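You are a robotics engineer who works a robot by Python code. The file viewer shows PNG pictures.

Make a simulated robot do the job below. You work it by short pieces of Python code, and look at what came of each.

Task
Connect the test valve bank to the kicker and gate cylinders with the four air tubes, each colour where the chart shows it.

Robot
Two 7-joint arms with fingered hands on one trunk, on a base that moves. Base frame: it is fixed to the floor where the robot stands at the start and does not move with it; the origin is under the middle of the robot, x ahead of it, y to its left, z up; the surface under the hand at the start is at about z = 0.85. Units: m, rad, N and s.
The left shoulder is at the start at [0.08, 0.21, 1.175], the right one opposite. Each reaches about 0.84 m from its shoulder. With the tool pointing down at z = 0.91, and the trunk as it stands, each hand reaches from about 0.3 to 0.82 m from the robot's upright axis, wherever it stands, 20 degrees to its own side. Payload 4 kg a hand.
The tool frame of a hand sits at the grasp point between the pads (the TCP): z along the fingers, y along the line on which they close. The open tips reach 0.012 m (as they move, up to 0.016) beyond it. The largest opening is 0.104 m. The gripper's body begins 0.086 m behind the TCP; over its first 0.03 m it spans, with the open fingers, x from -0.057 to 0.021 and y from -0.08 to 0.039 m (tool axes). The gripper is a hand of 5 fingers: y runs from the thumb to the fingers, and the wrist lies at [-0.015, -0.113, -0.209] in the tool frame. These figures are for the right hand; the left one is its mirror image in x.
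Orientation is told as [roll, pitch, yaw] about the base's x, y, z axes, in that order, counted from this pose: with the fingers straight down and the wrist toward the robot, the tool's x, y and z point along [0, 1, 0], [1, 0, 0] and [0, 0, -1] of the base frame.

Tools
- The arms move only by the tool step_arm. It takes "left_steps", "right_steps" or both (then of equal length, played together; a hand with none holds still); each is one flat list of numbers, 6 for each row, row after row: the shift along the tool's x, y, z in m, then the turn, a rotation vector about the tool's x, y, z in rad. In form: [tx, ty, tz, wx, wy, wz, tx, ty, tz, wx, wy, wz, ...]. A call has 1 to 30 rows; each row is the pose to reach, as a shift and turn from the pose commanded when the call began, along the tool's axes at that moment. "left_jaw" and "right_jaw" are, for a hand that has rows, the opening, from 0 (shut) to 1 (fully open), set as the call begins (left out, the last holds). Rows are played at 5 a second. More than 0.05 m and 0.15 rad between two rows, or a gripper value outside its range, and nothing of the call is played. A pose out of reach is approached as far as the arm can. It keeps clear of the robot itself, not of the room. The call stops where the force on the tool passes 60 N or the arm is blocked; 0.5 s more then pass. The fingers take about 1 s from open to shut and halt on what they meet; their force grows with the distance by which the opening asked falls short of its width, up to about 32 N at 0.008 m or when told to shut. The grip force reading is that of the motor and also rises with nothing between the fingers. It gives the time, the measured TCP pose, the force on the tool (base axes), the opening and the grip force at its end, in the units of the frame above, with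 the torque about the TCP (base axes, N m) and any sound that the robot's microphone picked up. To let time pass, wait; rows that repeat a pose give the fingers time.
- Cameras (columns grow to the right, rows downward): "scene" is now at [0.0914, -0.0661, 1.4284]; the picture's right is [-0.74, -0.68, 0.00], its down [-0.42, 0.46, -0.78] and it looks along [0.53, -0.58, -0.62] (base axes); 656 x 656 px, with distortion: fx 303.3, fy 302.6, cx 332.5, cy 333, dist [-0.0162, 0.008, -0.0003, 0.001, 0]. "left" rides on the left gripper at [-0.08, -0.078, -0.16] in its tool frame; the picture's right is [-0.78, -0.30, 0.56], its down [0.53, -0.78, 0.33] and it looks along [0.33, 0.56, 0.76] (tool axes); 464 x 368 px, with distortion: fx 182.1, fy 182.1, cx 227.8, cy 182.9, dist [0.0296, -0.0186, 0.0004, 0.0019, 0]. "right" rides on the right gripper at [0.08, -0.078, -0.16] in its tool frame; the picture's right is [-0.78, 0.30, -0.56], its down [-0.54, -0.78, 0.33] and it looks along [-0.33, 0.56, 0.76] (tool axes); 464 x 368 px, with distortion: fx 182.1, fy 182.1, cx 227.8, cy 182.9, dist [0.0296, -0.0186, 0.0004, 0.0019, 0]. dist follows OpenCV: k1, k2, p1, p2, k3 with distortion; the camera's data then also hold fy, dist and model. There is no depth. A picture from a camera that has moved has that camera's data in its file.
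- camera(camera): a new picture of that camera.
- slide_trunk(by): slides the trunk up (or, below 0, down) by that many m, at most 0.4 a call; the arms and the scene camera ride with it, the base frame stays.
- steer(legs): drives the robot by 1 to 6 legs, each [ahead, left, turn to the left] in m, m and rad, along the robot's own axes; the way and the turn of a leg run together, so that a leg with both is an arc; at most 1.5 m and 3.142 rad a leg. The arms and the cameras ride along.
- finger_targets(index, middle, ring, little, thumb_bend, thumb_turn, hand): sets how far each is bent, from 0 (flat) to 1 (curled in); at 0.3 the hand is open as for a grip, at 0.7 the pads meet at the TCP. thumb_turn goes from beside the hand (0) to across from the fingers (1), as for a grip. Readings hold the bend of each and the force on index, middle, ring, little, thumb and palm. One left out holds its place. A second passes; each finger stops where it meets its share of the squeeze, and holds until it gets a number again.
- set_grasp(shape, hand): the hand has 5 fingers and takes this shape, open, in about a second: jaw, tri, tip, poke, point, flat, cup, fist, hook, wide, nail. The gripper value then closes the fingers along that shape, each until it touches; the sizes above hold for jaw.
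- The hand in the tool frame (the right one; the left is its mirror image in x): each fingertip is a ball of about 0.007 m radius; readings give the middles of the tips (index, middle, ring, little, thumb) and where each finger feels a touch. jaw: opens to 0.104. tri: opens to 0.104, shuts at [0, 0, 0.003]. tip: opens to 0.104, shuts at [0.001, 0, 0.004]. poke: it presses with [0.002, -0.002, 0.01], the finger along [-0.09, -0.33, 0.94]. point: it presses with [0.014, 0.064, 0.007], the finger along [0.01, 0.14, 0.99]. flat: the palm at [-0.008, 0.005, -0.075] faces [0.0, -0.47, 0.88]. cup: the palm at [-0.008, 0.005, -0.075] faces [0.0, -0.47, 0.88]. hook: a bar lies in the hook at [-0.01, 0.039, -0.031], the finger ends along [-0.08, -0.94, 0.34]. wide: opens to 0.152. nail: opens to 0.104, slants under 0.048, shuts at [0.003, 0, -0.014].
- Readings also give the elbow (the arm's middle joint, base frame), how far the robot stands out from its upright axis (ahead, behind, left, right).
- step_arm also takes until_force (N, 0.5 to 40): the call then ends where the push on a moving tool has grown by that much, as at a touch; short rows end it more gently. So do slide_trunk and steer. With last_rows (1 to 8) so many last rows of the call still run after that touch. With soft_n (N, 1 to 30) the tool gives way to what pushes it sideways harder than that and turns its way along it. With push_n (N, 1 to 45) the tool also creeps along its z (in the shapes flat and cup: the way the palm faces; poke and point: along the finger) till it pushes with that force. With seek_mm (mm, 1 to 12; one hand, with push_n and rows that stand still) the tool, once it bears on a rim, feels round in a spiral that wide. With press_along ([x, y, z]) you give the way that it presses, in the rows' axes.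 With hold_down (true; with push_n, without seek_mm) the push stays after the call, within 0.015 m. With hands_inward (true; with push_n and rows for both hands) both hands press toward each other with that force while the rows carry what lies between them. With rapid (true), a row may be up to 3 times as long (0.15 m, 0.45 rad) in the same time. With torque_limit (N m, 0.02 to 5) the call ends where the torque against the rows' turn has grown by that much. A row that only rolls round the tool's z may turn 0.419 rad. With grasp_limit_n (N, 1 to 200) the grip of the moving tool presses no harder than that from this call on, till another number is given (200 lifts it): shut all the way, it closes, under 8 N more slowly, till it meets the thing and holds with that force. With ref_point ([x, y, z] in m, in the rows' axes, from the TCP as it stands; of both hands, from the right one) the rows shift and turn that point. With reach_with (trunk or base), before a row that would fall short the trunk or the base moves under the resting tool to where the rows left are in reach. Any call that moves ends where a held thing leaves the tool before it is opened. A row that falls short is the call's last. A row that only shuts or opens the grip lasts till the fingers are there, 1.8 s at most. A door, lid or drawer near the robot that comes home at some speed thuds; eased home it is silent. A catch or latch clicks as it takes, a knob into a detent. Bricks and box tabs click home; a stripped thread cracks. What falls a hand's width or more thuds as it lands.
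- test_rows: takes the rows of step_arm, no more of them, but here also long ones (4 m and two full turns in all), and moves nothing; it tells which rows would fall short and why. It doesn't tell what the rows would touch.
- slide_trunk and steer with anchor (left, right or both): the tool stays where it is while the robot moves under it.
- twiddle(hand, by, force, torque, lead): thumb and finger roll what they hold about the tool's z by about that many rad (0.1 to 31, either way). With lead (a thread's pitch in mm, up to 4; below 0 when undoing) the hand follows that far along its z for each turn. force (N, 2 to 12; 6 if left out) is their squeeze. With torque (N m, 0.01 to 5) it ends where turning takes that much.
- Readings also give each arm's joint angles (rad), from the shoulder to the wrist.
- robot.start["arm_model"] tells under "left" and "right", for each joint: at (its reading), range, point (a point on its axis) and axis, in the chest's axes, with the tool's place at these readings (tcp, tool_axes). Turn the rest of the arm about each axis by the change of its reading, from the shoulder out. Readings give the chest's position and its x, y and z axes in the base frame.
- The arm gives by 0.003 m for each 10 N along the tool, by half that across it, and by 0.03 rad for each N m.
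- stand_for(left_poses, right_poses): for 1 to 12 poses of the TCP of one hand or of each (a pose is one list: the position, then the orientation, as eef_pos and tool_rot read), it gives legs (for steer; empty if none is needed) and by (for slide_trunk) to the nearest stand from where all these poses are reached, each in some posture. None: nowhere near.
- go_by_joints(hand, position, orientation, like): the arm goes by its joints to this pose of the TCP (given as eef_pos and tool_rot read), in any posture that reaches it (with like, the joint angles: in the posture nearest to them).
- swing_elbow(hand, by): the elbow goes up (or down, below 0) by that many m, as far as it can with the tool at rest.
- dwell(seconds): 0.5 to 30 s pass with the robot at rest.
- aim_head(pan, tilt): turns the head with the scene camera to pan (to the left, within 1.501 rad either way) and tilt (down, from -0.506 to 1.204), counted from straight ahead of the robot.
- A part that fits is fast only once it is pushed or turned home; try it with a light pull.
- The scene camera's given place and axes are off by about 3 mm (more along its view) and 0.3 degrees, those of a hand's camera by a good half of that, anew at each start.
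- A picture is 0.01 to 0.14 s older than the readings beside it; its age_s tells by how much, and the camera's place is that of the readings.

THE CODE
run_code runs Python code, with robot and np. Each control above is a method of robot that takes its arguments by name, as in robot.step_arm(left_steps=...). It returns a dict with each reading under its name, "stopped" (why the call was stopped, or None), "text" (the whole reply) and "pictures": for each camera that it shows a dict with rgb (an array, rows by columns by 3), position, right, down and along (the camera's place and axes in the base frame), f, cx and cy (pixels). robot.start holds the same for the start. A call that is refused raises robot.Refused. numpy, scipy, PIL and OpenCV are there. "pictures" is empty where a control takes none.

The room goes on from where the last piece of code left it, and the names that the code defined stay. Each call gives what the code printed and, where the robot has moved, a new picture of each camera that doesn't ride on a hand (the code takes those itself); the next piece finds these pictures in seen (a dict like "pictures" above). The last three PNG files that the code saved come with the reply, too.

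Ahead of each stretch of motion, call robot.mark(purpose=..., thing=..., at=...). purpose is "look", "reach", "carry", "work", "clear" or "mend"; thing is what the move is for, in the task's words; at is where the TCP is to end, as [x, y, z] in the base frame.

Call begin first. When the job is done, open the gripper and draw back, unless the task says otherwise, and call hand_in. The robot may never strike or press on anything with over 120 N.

Request:
begin()

```text
The code runs in /workdir/runs/start0.
t: 0.0
left_eef_pos: [0.5237, -0.021, 1.1385]
left_tool_rot: [0.001, 0.001, 0.0]
left_wrist_force: [0.2, -0.4, 0.1]
left_wrist_torque: [0.0, -0.01, -0.01]
left_gripper_width: 0.1036
left_grasp_force: 0.1
left_shape: jaw
left_bend: [0.3, 0.3, 0.3, 0.3, 0.3, 0.97]
left_finger forces: [0.1, 0.1, 0.0, 0.0, 0.0, 0.1]
left_fingertips: [[-0.0056, 0.0581, 0.0026], [0.0115, 0.0594, 0.0039], [0.0276, 0.0597, -0.0007], [0.0429, 0.057, -0.019], [0.0, -0.059, 0.002]]
left_joint angles: [-0.754, 1.299, 0.248, 1.422, -0.667, -2.014, 0.11]
left_elbow: [0.2815, 0.0135, 1.0749]
right_eef_pos: [0.3501, -0.4739, 1.1191]
right_tool_rot: [0.002, 0.003, 0.001]
right_wrist_force: [0.3, -0.2, 0.3]
right_wrist_torque: [0.0, 0.03, -0.01]
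right_gripper_width: 0.1034
right_grasp_force: 0.0
right_shape: jaw
right_bend: [0.3, 0.3, 0.3, 0.3, 0.3, 0.97]
right_finger forces: [0.0, 0.1, 0.0, 0.0, 0.0, 0.0]
right_fingertips: [[0.0057, 0.0578, 0.0027], [-0.0111, 0.0594, 0.004], [-0.0278, 0.0594, 0.0003], [-0.0428, 0.057, -0.0186], [0.0001, -0.0584, 0.0015]]
right_joint angles: [1.47, 1.241, -0.478, 1.756, 1.3, -2.012, -0.068]
right_elbow: [0.1029, -0.4903, 1.0582]
trunk travel left (down, up): [-0.55, 0.29]
robot x, y, heading: [0.0025, -0.0013, -0.003]
stands out: [0.6, 0.27, 0.299, 0.553]
chest position: [0.002, -0.0022, 1.1748]
chest axes: [[1.0, 0.0, -0.0021], [0.0, 1.0, 0.002], [0.0021, -0.002, 1.0]]
head pan, tilt: [-0.827, 0.668]
at 0 s; pictures: scene
```

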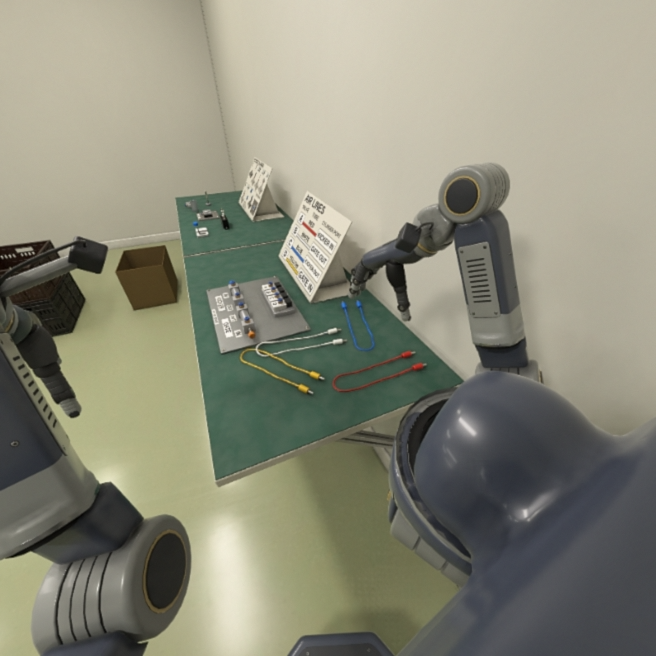

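```python
import numpy as np, cv2, json
from PIL import Image
print(robot.start.keys())
print({k:(v if k!='rgb' else v.shape) for k,v in robot.start['pictures']['scene'].items()})
print(json.dumps(robot.start['arm_model'],default=str)[:3000])
def save(p,name,box=None,s=1):
    im=Image.fromarray(p['rgb'])
    if box: im=im.crop(box)
    if s!=1: im=im.resize((int(im.width*s),int(im.height*s)),Image.LANCZOS)
    im.save(name)
p0=robot.start['pictures']['scene']
save(p0,'a.png',(180,150,460,430),4)
r=robot.camera(camera='right'); pr=r['pictures']['right']; save(pr,'b.png',s=2)
r=robot.camera(camera='left'); pl=r['pictures']['left']; save(pl,'c.png',s=2)
print({k:(v if k!='rgb' else v.shape) for k,v in pr.items()})
```

```text
dict_keys(['stopped', 'text', 't', 'left_eef_pos', 'left_tool_rot', 'left_wrist_force', 'left_wrist_torque', 'left_gripper_width', 'left_grasp_force', 'left_shape', 'left_bend', 'left_finger forces', 'left_fingertips', 'left_joint angles', 'left_elbow', 'right_eef_pos', 'right_tool_rot', 'right_wrist_force', 'right_wrist_torque', 'right_gripper_width', 'right_grasp_force', 'right_shape', 'right_bend', 'right_finger forces', 'right_fingertips', 'right_joint angles', 'right_elbow', 'trunk travel left (down, up)', 'robot x, y, heading', 'stands out', 'chest position', 'chest axes', 'head pan, tilt', 'pictures', 'arm_model'])
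{'position': array([ 0.0914, -0.0661,  1.4284]), 'right': array([-7.360e-01, -6.769e-01,  2.000e-04]), 'down': array([-0.4215,  0.4581, -0.7826]), 'along': array([ 0.5297, -0.5761, -0.6225]), 'f': 303.3, 'cx': 332.5, 'cy': 333.0, 'fy': 302.6, 'dist': array([-0.0162,  0.008 , -0.0003,  0.001 ,  0.    ]), 'model': 'radial', 'age_s': 0.019, 'rgb': (656, 656, 3)}
{"left": {"at": [-0.75416, 1.29818, 0.24696, 1.42157, -0.66741, -2.01428, 0.10978], "range": [[-1.8675, 1.8675], [-1.15192, 2.16421], [-2.56563, 2.56563], [0.03491, 2.56563], [-2.86234, 2.86234], [-2.00713, 2.00713], [-3.00197, 3.00197]], "point": [[0.0773, 0.2124, 0.0698], [0.0775, 0.2123, -0.0002], [0.1407, 0.1529, -0.0241], [0.2811, 0.0143, -0.0988], [0.3121, 0.0181, -0.0058], [0.4051, -0.0017, 0.1747], [0.4474, -0.0018, 0.1189]], "axis": [[-0.0021, 0.002, 1.0], [-0.6847, -0.7288, 0.0], [-0.7025, 0.66, 0.2664], [-0.6165, -0.7513, 0.2356], [-0.4561, 0.0968, -0.8846], [-0.0869, -0.9942, -0.064], [-0.6043, 0.0016, 0.7967]], "slides": [false, false, false, false, false, false, false], "tcp": [0.5193, -0.0171, -0.0342], "tool_axes": [[-0.0004, 1.0, -0.0023], [1.0, 0.0004, 0.0031], [0.0031, -0.0023, -1.0]]}, "right": {"at": [1.46869, 1.24145, -0.47892, 1.75632, 1.29957, -2.01324, -0.06842], "range": [[-1.8675, 1.8675], [-1.15192, 2.16421], [-2.56563, 2.56563], [0.03491, 2.56563], [-2.86234, 2.86234], [-2.00713, 2.00713], [-3.00197, 3.00197]], "point": [[0.0773, -0.2076, 0.0707], [0.0775, -0.2077, 0.0007], [0.0862, -0.2925, -0.0283], [0.0969, -0.4855, -0.1126], [0.1373, -0.4718, -0.0243], [0.2311, -0.4839, 0.1565], [0.2734, -0.4841, 0.1007]], "axis": [[0.0021, -0.002, -1.0], [-0.9948, -0.1019, -0.0019], [0.0971, -0.9419, -0.3214], [-0.8686, -0.2378, 0.4347], [0.4596, -0.0592, 0.8861], [-0.0544, -0.9978, -0.0385], [0.6043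, -0.0022, -0.7967]], "slides": [false, false, false, false, false, false, false], "tcp": [0.3452, -0.4695, -0.0524], "tool_axes": [[-0.0001, 1.0, -0.0029], [1.0, 0.0001, 0.0032], [0.0032, -0.0029, -1.0]]}}
{'position': array([ 0.2714, -0.3943,  1.2773]), 'right': array([ 0.2965, -0.7762,  0.5563]), 'down': array([-0.7774, -0.5345, -0.3313]), 'along': array([ 0.5546, -0.3343, -0.762 ]), 'f': 182.1, 'cx': 227.8, 'cy': 182.9, 'fy': 182.1, 'dist': array([ 0.0296, -0.0186,  0.0004,  0.0019,  0.    ]), 'model': 'radial', 'age_s': 0.049, 'rgb': (368, 464, 3)}
at 0 s; pictures: a.png, b.png, c.png
```

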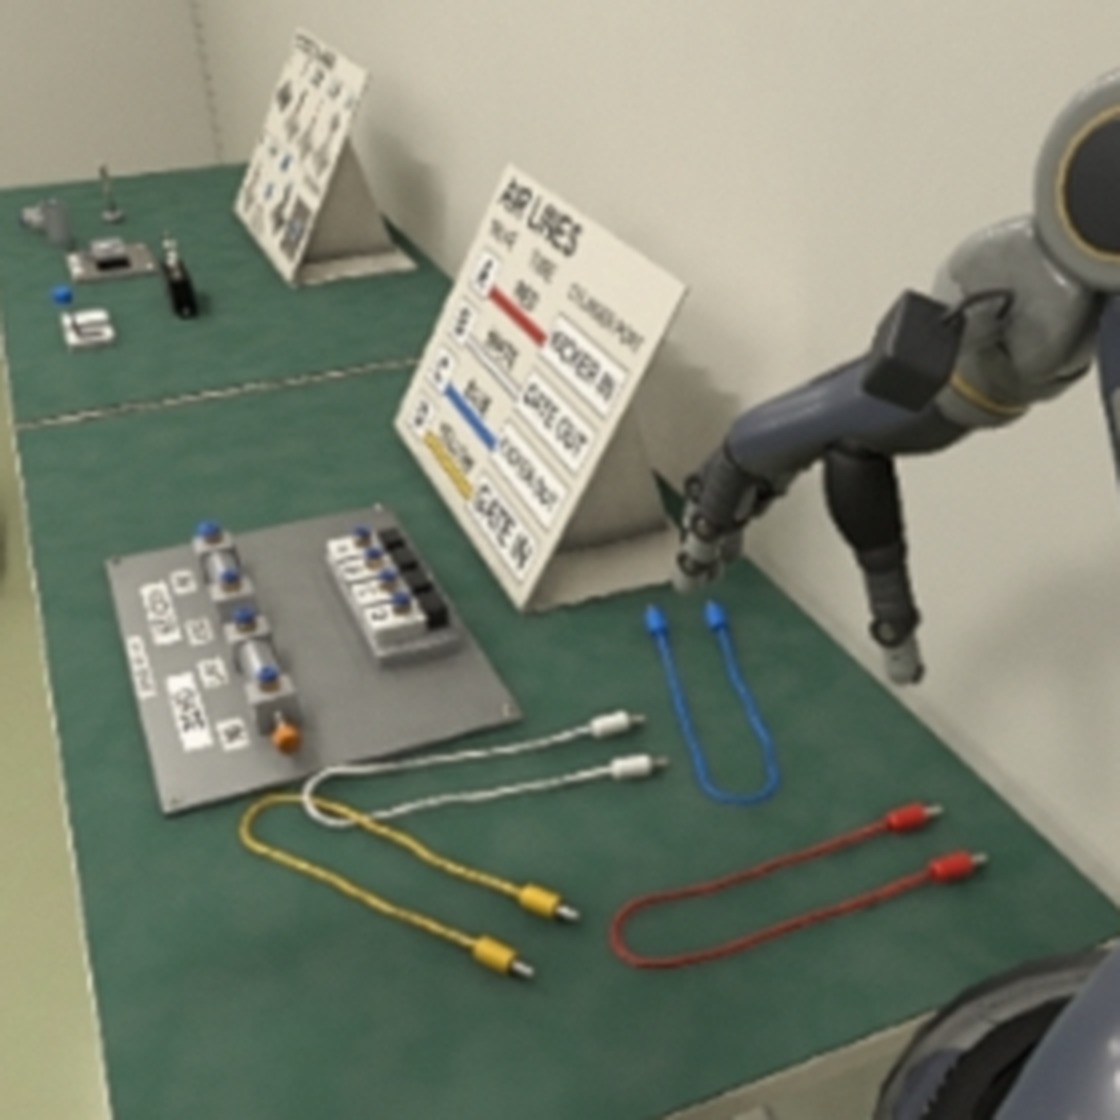

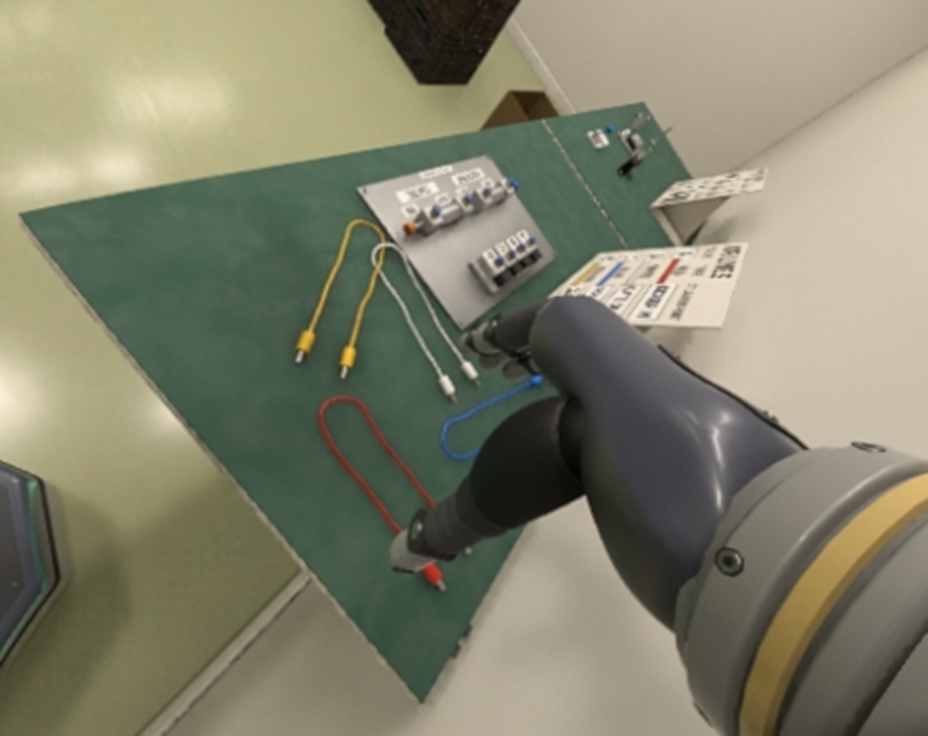

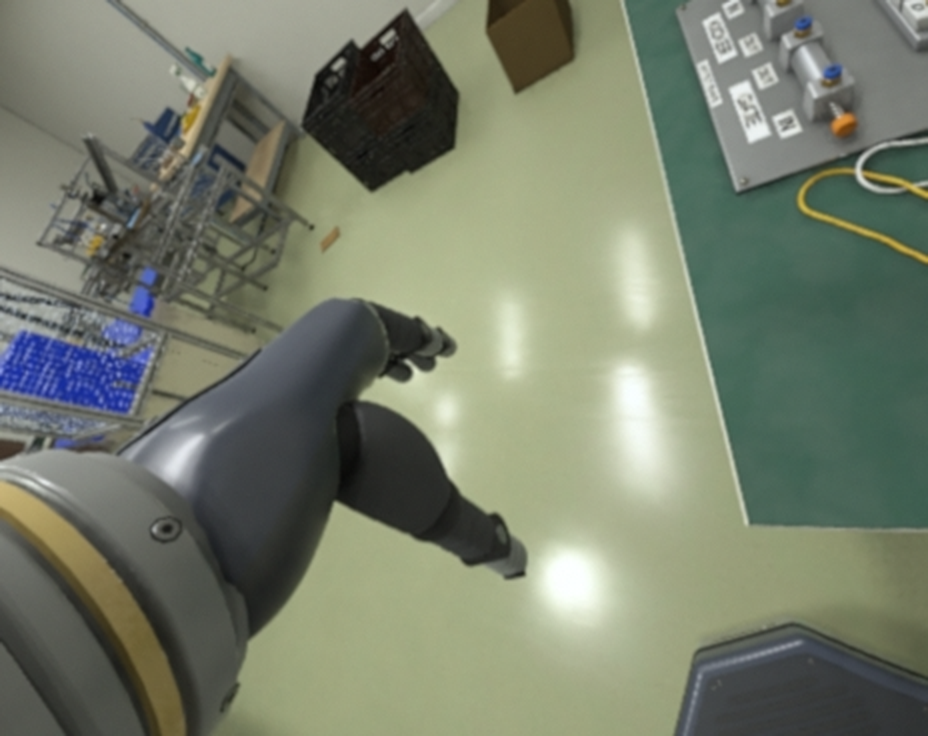

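```python
from scipy.spatial.transform import Rotation as Rot
def KM(p): return np.array([[p['f'],0,p['cx']],[0,p.get('fy',p['f']),p['cy']],[0,0,1.]])
def RC(p):
    M=np.array([p['right'],p['down'],p['along']],float)
    u,s,vt=np.linalg.svd(M); return u@vt
def ray(p,uv):
    x=cv2.undistortPoints(np.array([[uv]],float),KM(p),np.array(p['dist'],float))[0,0]
    d=RC(p).T@np.array([x[0],x[1],1.]); return np.array(p['position'],float),d/np.linalg.norm(d)
def onz(p,uv,z):
    o,d=ray(p,uv); return o+d*(z-o[2])/d[2]
def proj(p,X):
    X=np.atleast_2d(np.array(X,float)); c=(X-np.array(p['position']))@RC(p).T
    x=c[:,0]/c[:,2]; y=c[:,1]/c[:,2]; k1,k2,p1,p2,k3=p['dist']; r2=x*x+y*y
    f=1+k1*r2+k2*r2**2+k3*r2**3
    xd=x*f+2*p1*x*y+p2*(r2+2*x*x); yd=y*f+p1*(r2+2*y*y)+2*p2*x*y
    uv=np.stack([p['f']*xd+p['cx'],p.get('fy',p['f'])*yd+p['cy']],1)
    uv[(c[:,2]<=0.01)|(r2>4)]=-1000
    return uv
def tri(obs):
    A=np.zeros((3,3));b=np.zeros(3)
    for p,uv in obs:
        o,d=ray(p,uv);M=np.eye(3)-np.outer(d,d);A+=M;b+=M@o
    X=np.linalg.solve(A,b)
    return X,[np.round(proj(p,X)[0]-np.array(uv),2) for p,uv in obs]
def topdown(p,xr,yr,z,res=0.001,name=None,grid=0.05):
    # picture: up=+x, left=+y
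    xs=np.arange(xr[1],xr[0],-res); ys=np.arange(yr[1],yr[0],-res)
    Y,X=np.meshgrid(ys,xs)
    uv=proj(p,np.stack([X.ravel(),Y.ravel(),np.full(X.size,z)],1)).astype(np.float32)
    im=cv2.remap(p['rgb'],uv[:,0].reshape(X.shape),uv[:,1].reshape(X.shape),cv2.INTER_CUBIC)
    im=np.ascontiguousarray(im)
    if grid:
        for x in np.arange(np.ceil(xr[0]/grid)*grid,xr[1],grid):
            r=int(round((xr[1]-x)/res)); cv2.line(im,(0,r),(12,r),(255,255,0),1); cv2.putText(im,'%.2f'%x,(14,r+4),0,0.4,(255,255,0),1)
            for y in np.arange(np.ceil(yr[0]/grid)*grid,yr[1],grid):
                c=int(round((yr[1]-y)/res)); cv2.drawMarker(im,(c,r),(255,0,255),cv2.MARKER_CROSS,5,1)
        for y in np.arange(np.ceil(yr[0]/grid)*grid,yr[1],grid):
            c=int(round((yr[1]-y)/res)); cv2.putText(im,'%.2f'%y,(c-18,12),0,0.4,(255,255,0),1)
    if name: Image.fromarray(im).save(name)
    return im
print(tri([(p0,(216.5,483)),(pr,(10,107)),(pl,(373.5,261.5))]))
print(tri([(p0,(221.3,353)),(pr,(178.5,94)),(pl,(368,96))]))
topdown(p0,(0.15,1.1),(-0.95,-0.1),0.85,name='a.png')
topdown(pr,(0.15,1.1),(-0.95,-0.1),0.85,name='b.png')
save(p0,'c.png',(270,185,360,310),9)
```

```text
(array([ 0.4444415 , -0.11644542,  0.84060015]), [array([-0.88, -1.13]), array([-1.06,  1.49]), array([-0.35, -0.32])])
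(array([ 0.74863505, -0.31845119,  0.85501057]), [array([-0.07, -0.11]), array([-0.31,  0.24]), array([ 0.01, -0.4 ])])
at 0 s; pictures: a.png, b.png, c.png
```

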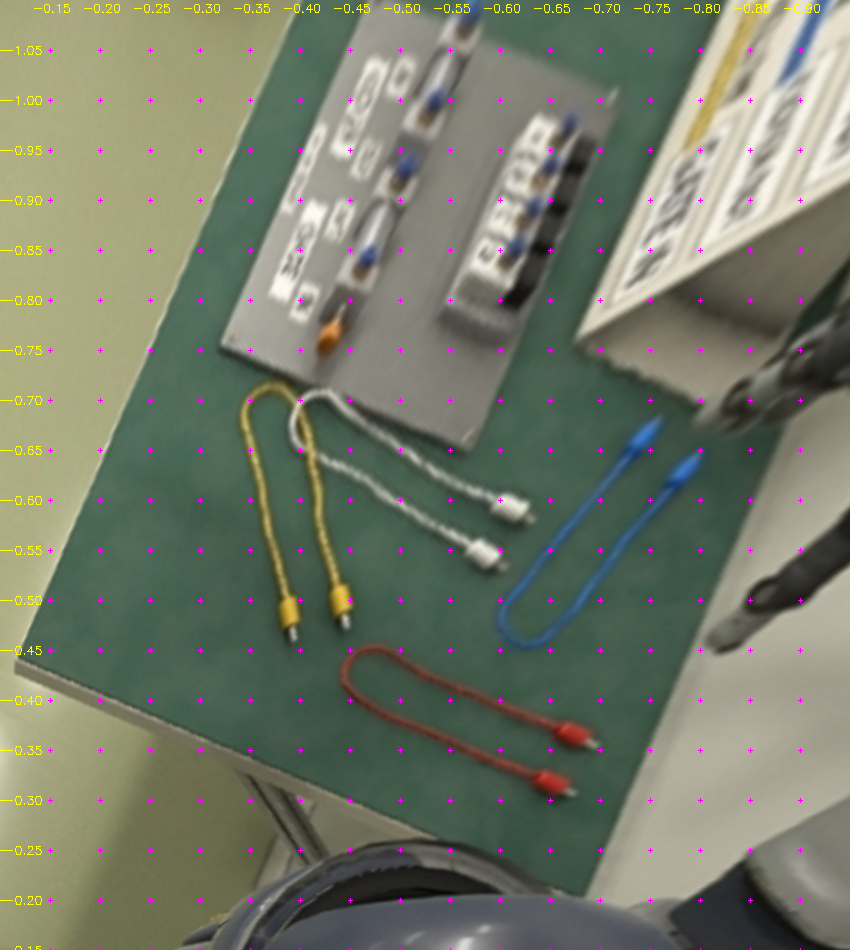

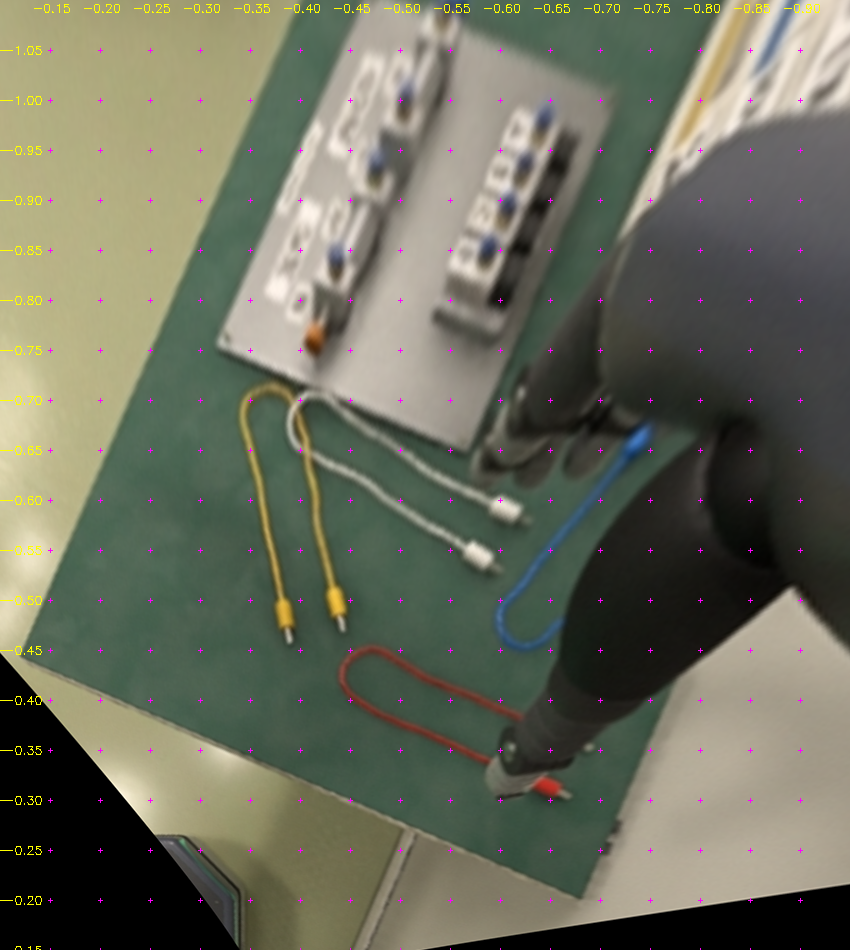

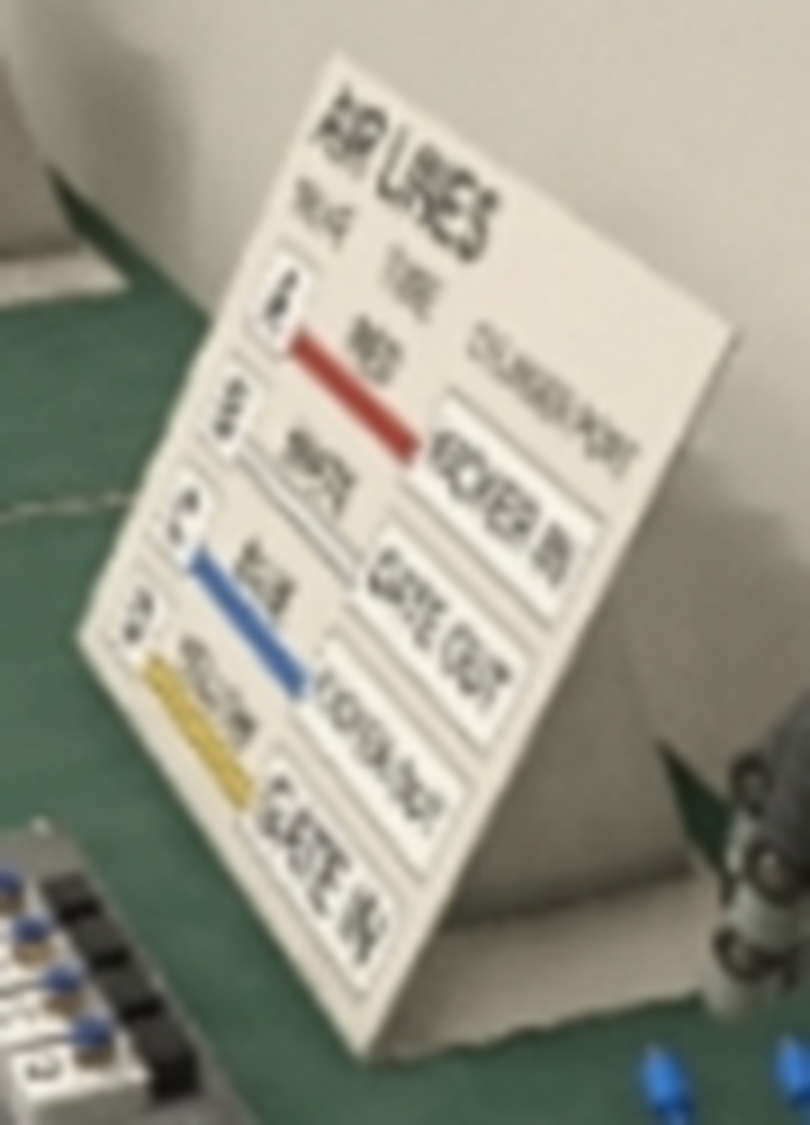

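```python
def crop(p,box,s,name=None,step=10,marks=None):
    im=Image.fromarray(p['rgb']).crop(box); im=im.resize((int(im.width*s),int(im.height*s)),Image.BICUBIC)
    a=np.array(im)
    for u in range((box[0]//step+1)*step,box[2],step):
        c=int((u-box[0]+0.5)*s); cv2.line(a,(c,0),(c,8),(255,255,0),1); cv2.putText(a,str(u),(c-12,20),0,0.38,(255,255,0),1)
    for v in range((box[1]//step+1)*step,box[3],step):
        r=int((v-box[1]+0.5)*s); cv2.line(a,(0,r),(8,r),(255,255,0),1); cv2.putText(a,str(v),(10,r+4),0,0.38,(255,255,0),1)
    if marks is not None:
        for m in marks:
            cv2.drawMarker(a,(int((m[0]-box[0]+0.5)*s),int((m[1]-box[1]+0.5)*s)),(255,0,255),cv2.MARKER_CROSS,9,1)
    if name: Image.fromarray(a).save(name)
    return a
crop(p0,(200,270,320,360),8,'a.png')
crop(pr,(170,70,290,170),8,'b.png')
crop(pl,(330,0,464,110),8,'c.png')
```

```text
at 0 s; pictures: a.png, b.png, c.png
```

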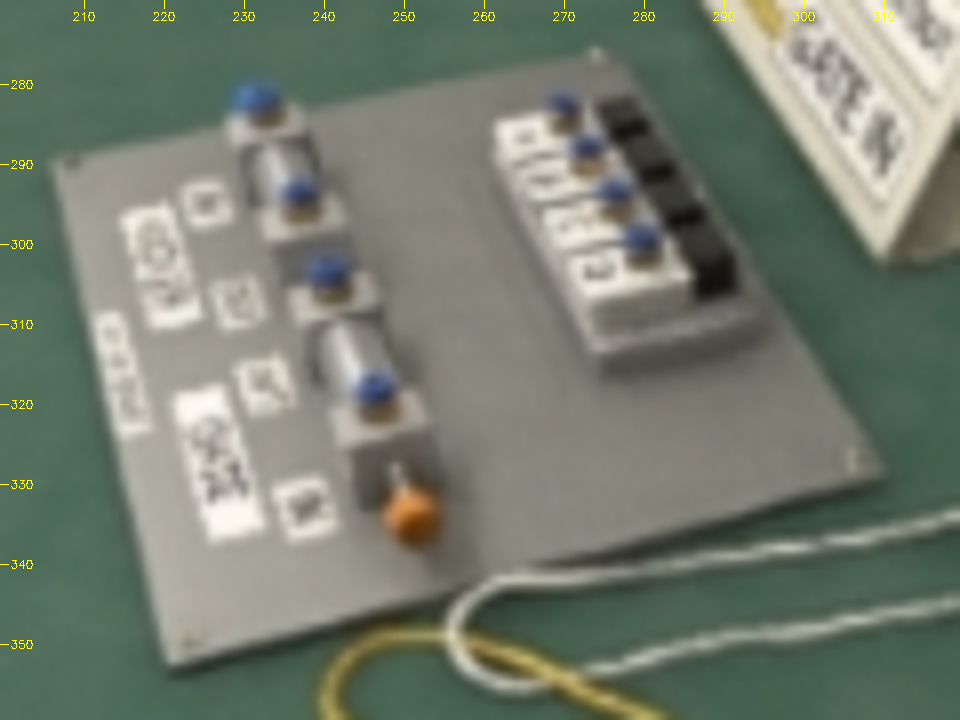

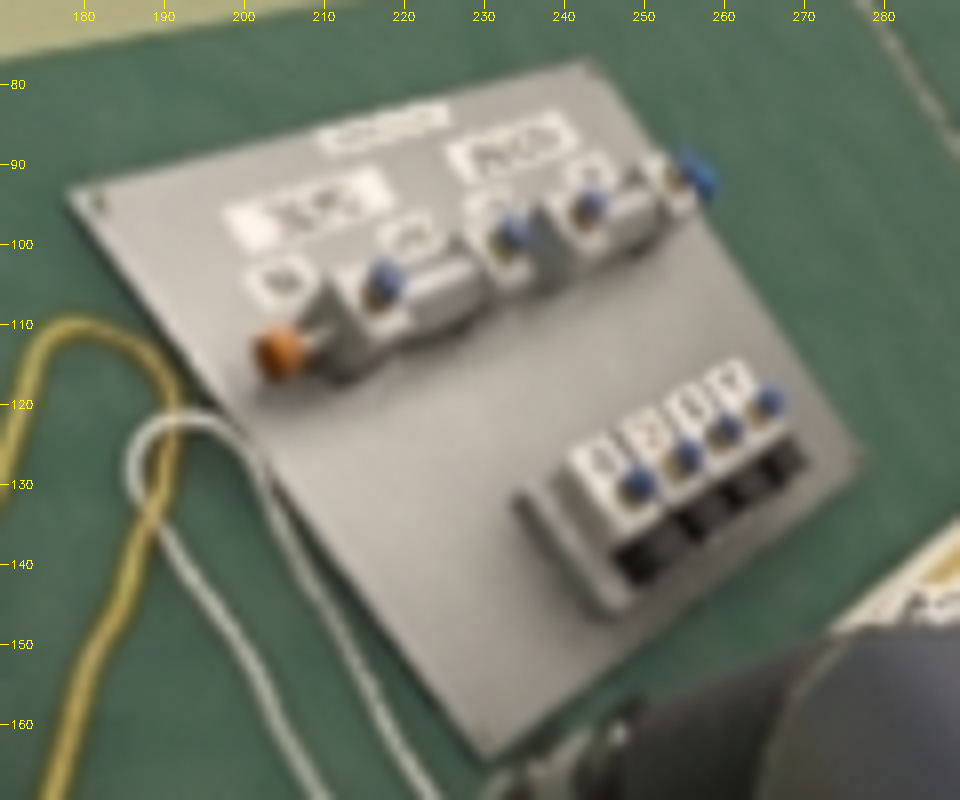

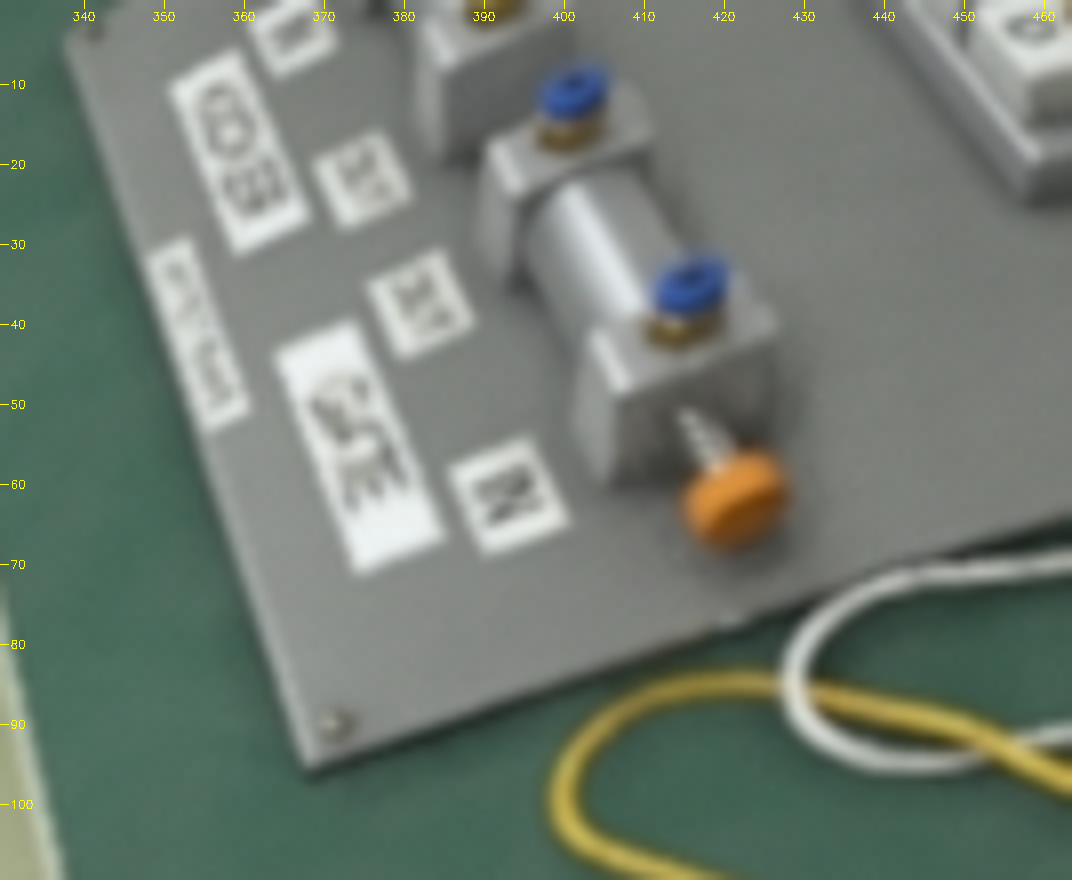

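```python
obs={'GI':[(p0,(246.2,317.4)),(pr,(217.8,104.0)),(pl,(416,34.4))],
'GO':[(p0,(240.2,302.6)),(pr,(233.5,98.2)),(pl,(401.2,10.0))],
'KO':[(p0,(236.8,293.1)),(pr,(243.3,94.9))],
'KI':[(p0,(231.8,282.4)),(pr,(255.0,91.0))],
'D':[(p0,(279.6,298.8)),(pr,(249.5,129.5))],
'C':[(p0,(276.3,293.0)),(pr,(255.5,125.8))],
'B':[(p0,(272.9,287.6)),(pr,(260.7,122.5))],
'A':[(p0,(269.8,282.3)),(pr,(265.8,119.3))],
'c_fr':[(p0,(220.8,352.6)),(pr,(177.8,93.6)),(pl,(368.3,95.5))],
'c_br':[(p0,(310.2,329.0)),(pr,(230.5,164.5))],
'c_fl':[(p0,(205.8,289.8)),(pr,(243.5,77)),(pl,(337.5,4.5))],
'c_bl':[(p0,(275,275.5)),(pr,(278,126.7))]}
P0={}
for k,o in obs.items():
    X,e=tri(o);P0[k]=X;print(k,X.round(4),e)
d=onz(p0,(205.8,289.8),0.854)-onz(p0,(220.8,352.6),0.854); print(np.degrees(np.arctan2(d[1],d[0])))
d=onz(p0,(176,198),0.85)-onz(p0,(216,480),0.85); print(np.degrees(np.arctan2(d[1],d[0])), onz(p0,(216,480),0.85))
# chart corners
for k,o in {'ch_br':[(p0,(310.5,302))],'ch_bl':[(p0,(278.3,255.5))]}.items(): print(k,onz(*o[0],0.85))
print(tri([(p0,(352,221.5)),(pr,(361,163))]),tri([(p0,(307.3,190.5)),(pr,(373.5,121))]))
# floor objects
print('box',onz(p0,(133,309),0),onz(p0,(177,301),0),'crate',onz(p0,(72,333),0),onz(pl,(186,94),0),onz(pl,(228,75),0))
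print('base',onz(pl,(396,312),0.25),onz(pl,(347,326),0.25),onz(pr,(20,240),0.25),onz(pr,(29,290),0.25))
print(tri([(pl,(396,312)),(p0,(373,632))]),tri([(pl,(347,326)),(p0,(302,637))]))
save(p0,'a.png',(200,380,460,656),4)
```

```text
GI [ 0.77   -0.4292  0.9085] [array([0.23, 0.18]), array([ 0.36, -0.39]), array([-0.17,  0.56])]
GO [ 0.8513 -0.4638  0.9084] [array([0.41, 0.2 ]), array([ 0.43, -0.52]), array([-0.34,  0.81])]
KO [ 0.913  -0.4905  0.9051] [array([0.18, 0.51]), array([ 0.36, -0.37])]
KI [ 1.0073 -0.5292  0.8954] [array([0.04, 0.16]), array([ 0.11, -0.1 ])]
D [ 0.776  -0.5609  0.9089] [array([0.17, 0.37]), array([ 0.26, -0.3 ])]
C [ 0.8135 -0.5775  0.9085] [array([0.08, 0.19]), array([ 0.14, -0.14])]
B [ 0.8522 -0.5939  0.9069] [array([0.07, 0.19]), array([ 0.14, -0.13])]
A [ 0.8904 -0.6104  0.9066] [array([0.03, 0.1 ]), array([ 0.08, -0.07])]
c_fr [ 0.7461 -0.317   0.8585] [array([0.17, 0.03]), array([ 0.01, -0.09]), array([-0.13,  0.04])]
c_br [ 0.6449 -0.5655  0.8544] [array([-0.13, -0.15]), array([-0.09,  0.17])]
c_fl [ 1.0946 -0.4672  0.8585] [array([ 0.44, -0.15]), array([-0.05, -0.11]), array([-0.4 ,  0.36])]
c_bl [ 0.9964 -0.7116  0.8565] [array([0.01, 0.04]), array([ 0.03, -0.02])]
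-23.132248226818678
-23.39006342480299 [ 0.44145636 -0.11802874  0.85      ]
ch_br [ 0.75936805 -0.67820048  0.85      ]
ch_bl [ 1.14683204 -0.85101068  0.85      ]
(array([ 0.68170114, -0.7963359 ,  1.12024653]), [array([ 0.11, -0.23]), array([-0.34, -0.  ])]) (array([ 1.07137671, -0.97866123,  1.11491544]), [array([ 0.01, -0.02]), array([-0.02,  0.  ])])
box [ 2.77142838e+00 -4.84155612e-01 -2.22044605e-16] [ 2.61682274 -0.79634098  0.        ] crate [ 2.77076409 -0.03986924  0.        ] [3.19452788 0.59822978 0.        ] [ 2.76676424 -0.05091211  0.        ]
base [ 0.26508546 -0.09768428  0.25      ] [0.26521727 0.09084392 0.25      ] [ 0.25260029 -0.13043485  0.25      ] [ 0.12147897 -0.26146122  0.25      ]
(array([ 0.1706915 , -0.17909391,  0.11481893]), [array([34.27, 12.84]), array([-34.37,   6.7 ])]) (array([ 0.25867117, -0.02432215,  0.49488476]), [array([34.53, 12.93]), array([-39.7 ,  11.32])])
at 0 s; pictures: a.png
```

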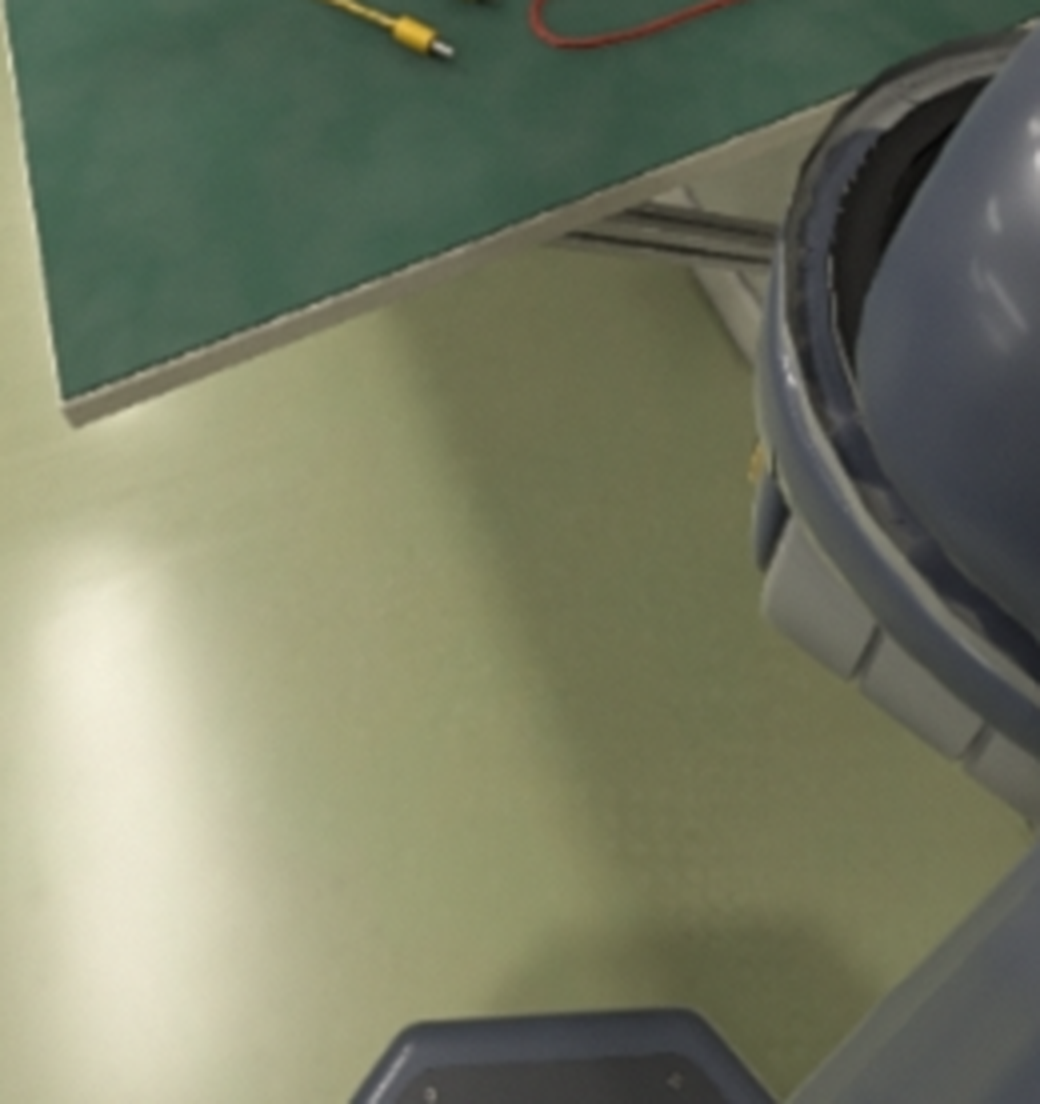

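```python
from scipy.optimize import least_squares
TH=np.radians(-113.1); OB=np.array([0.4415,-0.118,0.])
RB=Rot.from_euler('z',TH).as_matrix()
def b2w(p): return np.array(p,float)@RB.T+OB
def w2b(p): return (np.array(p,float)-OB)@RB
for k,v in P0.items(): print(k,w2b(v).round(4))
R0=np.array([[0,1,0],[1,0,0],[0,0,-1.]]).T
def rpy2R(r): return Rot.from_euler('xyz',r).as_matrix()@R0
def R2rpy(R): return Rot.from_matrix(R@R0.T).as_euler('xyz')
AM=robot.start['arm_model']
def rod(a,t):
    K=np.array([[0,-a[2],a[1]],[a[2],0,-a[0]],[-a[1],a[0],0]]); return np.eye(3)+np.sin(t)*K+(1-np.cos(t))*K@K
MM={}
for h in AM:
    m=AM[h]; ax=np.array(m['axis']); ax/=np.linalg.norm(ax,axis=1)[:,None]
    T=np.array(m['tool_axes']).T; u,s,vt=np.linalg.svd(T)
    MM[h]=dict(at=np.array(m['at']),ax=ax,pt=np.array(m['point']),tcp=np.array(m['tcp']),T=u@vt,rg=np.array(m['range']))
def fk(h,q):
    m=MM[h];R=np.eye(3);t=np.zeros(3);pts=[];axs=[]
    for i in range(7):
        pts.append(R@m['pt'][i]+t);axs.append(R@m['ax'][i])
        Ri=rod(m['ax'][i],q[i]-m['at'][i]); t=t+R@(m['pt'][i]-Ri@m['pt'][i]); R=R@Ri
    return R@m['tcp']+t,R@m['T'],np.array(pts),np.array(axs)
def ik(h,p,R,q0,n=60,center=0.0):
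    m=MM[h];q=np.array(q0,float);lo=m['rg'][:,0]+0.02;hi=m['rg'][:,1]-0.02;mid=(lo+hi)/2;hw=(hi-lo)/2
    for it in range(n):
        pp,RR,pts,axs=fk(h,q)
        e=np.r_[p-pp,0.3*Rot.from_matrix(R@RR.T).as_rotvec()]
        J=np.vstack([np.cross(axs,pp-pts).T,0.3*axs.T])
        W=np.ones(7)
        for rep in range(2):
            Jw=J*W; Ji=Jw.T@np.linalg.inv(Jw@Jw.T+1e-4*np.eye(6))
            dq=Ji@e
            if center and it<n-8: dq+=W*((np.eye(7)-Ji@Jw)@(-center*((q-mid)/hw)**5))
            bl=((q<=lo+1e-6)&(dq<0))|((q>=hi-1e-6)&(dq>0))
            if not bl.any(): break
            W[bl]=0
        s=np.abs(dq).max()
        if s>0.3: dq*=0.3/s
        q=np.clip(q+dq,lo,hi)
        if np.linalg.norm(e)<2e-4 and (not center or s<2e-3): break
    pp,RR,pts,axs=fk(h,q)
    err=np.linalg.norm(np.r_[p-pp,0.3*Rot.from_matrix(R@RR.T).as_rotvec()])
    return q,err,pts,np.min(np.minimum(q-m['rg'][:,0],m['rg'][:,1]-q))
def Rz(d): return Rot.from_euler('z',d,degrees=True).as_matrix()
def Rtool(h,az,tilt):
    # bench frame. fingers lean toward azimuth az by tilt deg; tilt>0: index side low, tilt<0 : index side high (fingers then point to az+180)
    sg=1 if h=='right' else -1
    return Rz(az+sg*90)@Rot.from_euler('x',-sg*tilt,degrees=True).as_matrix()@R0
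print(Rtool('right',0,45).round(2)); print(Rtool('left',0,45).round(2))
def dirn(a,b): 
    d=b-a; return np.degrees(np.arctan2(d[1],d[0]))
pl0={'y1':((303.5,388.8),(313,392.5)),'y2':((314.5,375),(324,378)),'w1':((332,330.8),(341,329.5)),'w2':((337.5,341),(346.5,340.5)),'b1':((343.5,305),(343,300)),'b2':((358.3,304),(358,299.5)),'r1':((406,354),(415,352)),'r2':((417.5,366.3),(426.5,364.3))}
PL={}
for k,(a,b) in pl0.items():
    A=w2b(onz(p0,a,0.859));B=w2b(onz(p0,b,0.859));PL[k]=(A,dirn(A,B));print(k,A.round(3),round(dirn(A,B)),np.linalg.norm(B-A).round(3))
print(w2b([0,0,0]), w2b([0.6817,-0.7963,1.12]),w2b([0.759,-0.678,0.85]),w2b([1.1468,-0.851,0.85]))
```

```text
GI [0.1574 0.4243 0.9085]
GO [0.1573 0.5126 0.9084]
KO [0.1577 0.5798 0.9051]
KI [0.1562 0.6818 0.8954]
D [0.2762 0.4814 0.9089]
C [0.2767 0.5225 0.9085]
B [0.2766 0.5645 0.9069]
A [0.2768 0.6061 0.9066]
c_fr [0.0635 0.3583 0.8585]
c_br [0.3319 0.3627 0.8544]
c_fl [0.065  0.7378 0.8585]
c_bl [0.3283 0.7433 0.8565]
[[-0.71  0.    0.71]
 [ 0.    1.   -0.  ]
 [-0.71  0.   -0.71]]
[[ 0.71  0.    0.71]
 [ 0.   -1.    0.  ]
 [ 0.71  0.   -0.71]]
y1 [0.229 0.139 0.859] -50 0.027
y2 [0.271 0.171 0.859] -47 0.027
w1 [0.387 0.32  0.859] -11 0.028
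w2 [0.382 0.27  0.859] -19 0.026
b1 [0.482 0.435 0.859] 67 0.032
b2 [0.531 0.42  0.859] 64 0.029
r1 [0.532 0.141 0.859] -7 0.028
r2 [0.531 0.088 0.859] -8 0.027
[ 0.0646779  -0.45239697  0.        ] [0.52967555 0.48706339 1.12      ] [0.390533   0.51175211 0.85      ] [0.39751379 0.93633321 0.85      ]
at 0 s; pictures: none, as the robot has not moved
```

```python
import time
rng=np.random.default_rng(0)
def tochest(st,p,R):
    Rs=Rz(st[2]); return Rs.T@(np.array(p)-np.array([st[0],st[1],st[3]])),Rs.T@R
def seeds(h):
    sg=1 if h=='right' else -1
    base=[[1.47,1.24,-0.48,1.76,1.3,-2.0,-0.07],[0.3,0.9,0,1.4,0,-1.2,0],[0.6,1.3,0.8,1.3,-0.5,-1.0,0],[0.8,1.3,1.2,1.2,-1.2,-1.0,1.],[0.8,1.3,1.2,1.2,0.5,-1.0,-1.5],[0.,0.8,-0.5,1.2,1.2,-1.0,1.5]]
    return base
for h in ('left','right'):
    for j in range(7):
        q=MM[h]['at'].copy()*0; q[1]=0.8;q[3]=0.8
        if j==0: print(h,fk(h,q)[0].round(2),fk(h,q)[2][3].round(2),fk(h,q)[2][5].round(2)); print(fk(h,q)[1].round(2))
        q[j]+=0.5; p,R,pts,_=fk(h,q); print(j,p.round(2),pts[3].round(2),pts[5].round(2))
```

```text
left [ 0.81  0.2  -0.22] [ 0.28  0.21 -0.22] [ 0.58  0.21 -0.19]
[[ 0.    0.58  0.82]
 [ 1.    0.   -0.  ]
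 [-0.    0.82 -0.58]]
0 [ 0.73  0.55 -0.22] [ 0.25  0.31 -0.22] [ 0.52  0.45 -0.19]
1 [0.83 0.2  0.16] [ 0.36  0.21 -0.1 ] [0.61 0.21 0.07]
2 [ 0.79  0.37 -0.25] [ 0.28  0.2  -0.22] [ 0.56  0.31 -0.21]
3 [0.75 0.2  0.04] [ 0.28  0.21 -0.22] [ 0.53  0.21 -0.05]
4 [ 0.81  0.18 -0.21] [ 0.28  0.21 -0.22] [ 0.58  0.21 -0.19]
5 [ 0.8  0.2 -0.1] [ 0.28  0.21 -0.22] [ 0.58  0.21 -0.19]
6 [ 0.81  0.18 -0.21] [ 0.28  0.21 -0.22] [ 0.58  0.21 -0.19]
right [ 0.81 -0.19 -0.22] [ 0.28 -0.21 -0.22] [ 0.58 -0.21 -0.19]
[[ 0.    0.58  0.82]
 [ 1.    0.   -0.  ]
 [-0.    0.82 -0.58]]
0 [ 0.73 -0.55 -0.22] [ 0.25 -0.3  -0.22] [ 0.52 -0.45 -0.19]
1 [ 0.83 -0.19  0.16] [ 0.36 -0.21 -0.1 ] [ 0.61 -0.21  0.07]
2 [ 0.79 -0.36 -0.25] [ 0.28 -0.2  -0.22] [ 0.56 -0.31 -0.21]
3 [ 0.75 -0.19  0.04] [ 0.28 -0.21 -0.22] [ 0.53 -0.21 -0.05]
4 [ 0.81 -0.18 -0.21] [ 0.28 -0.21 -0.22] [ 0.58 -0.21 -0.19]
5 [ 0.8  -0.19 -0.1 ] [ 0.28 -0.21 -0.22] [ 0.58 -0.21 -0.19]
6 [ 0.81 -0.18 -0.21] [ 0.28 -0.21 -0.22] [ 0.58 -0.21 -0.19]
at 0 s; pictures: none, as the robot has not moved
```

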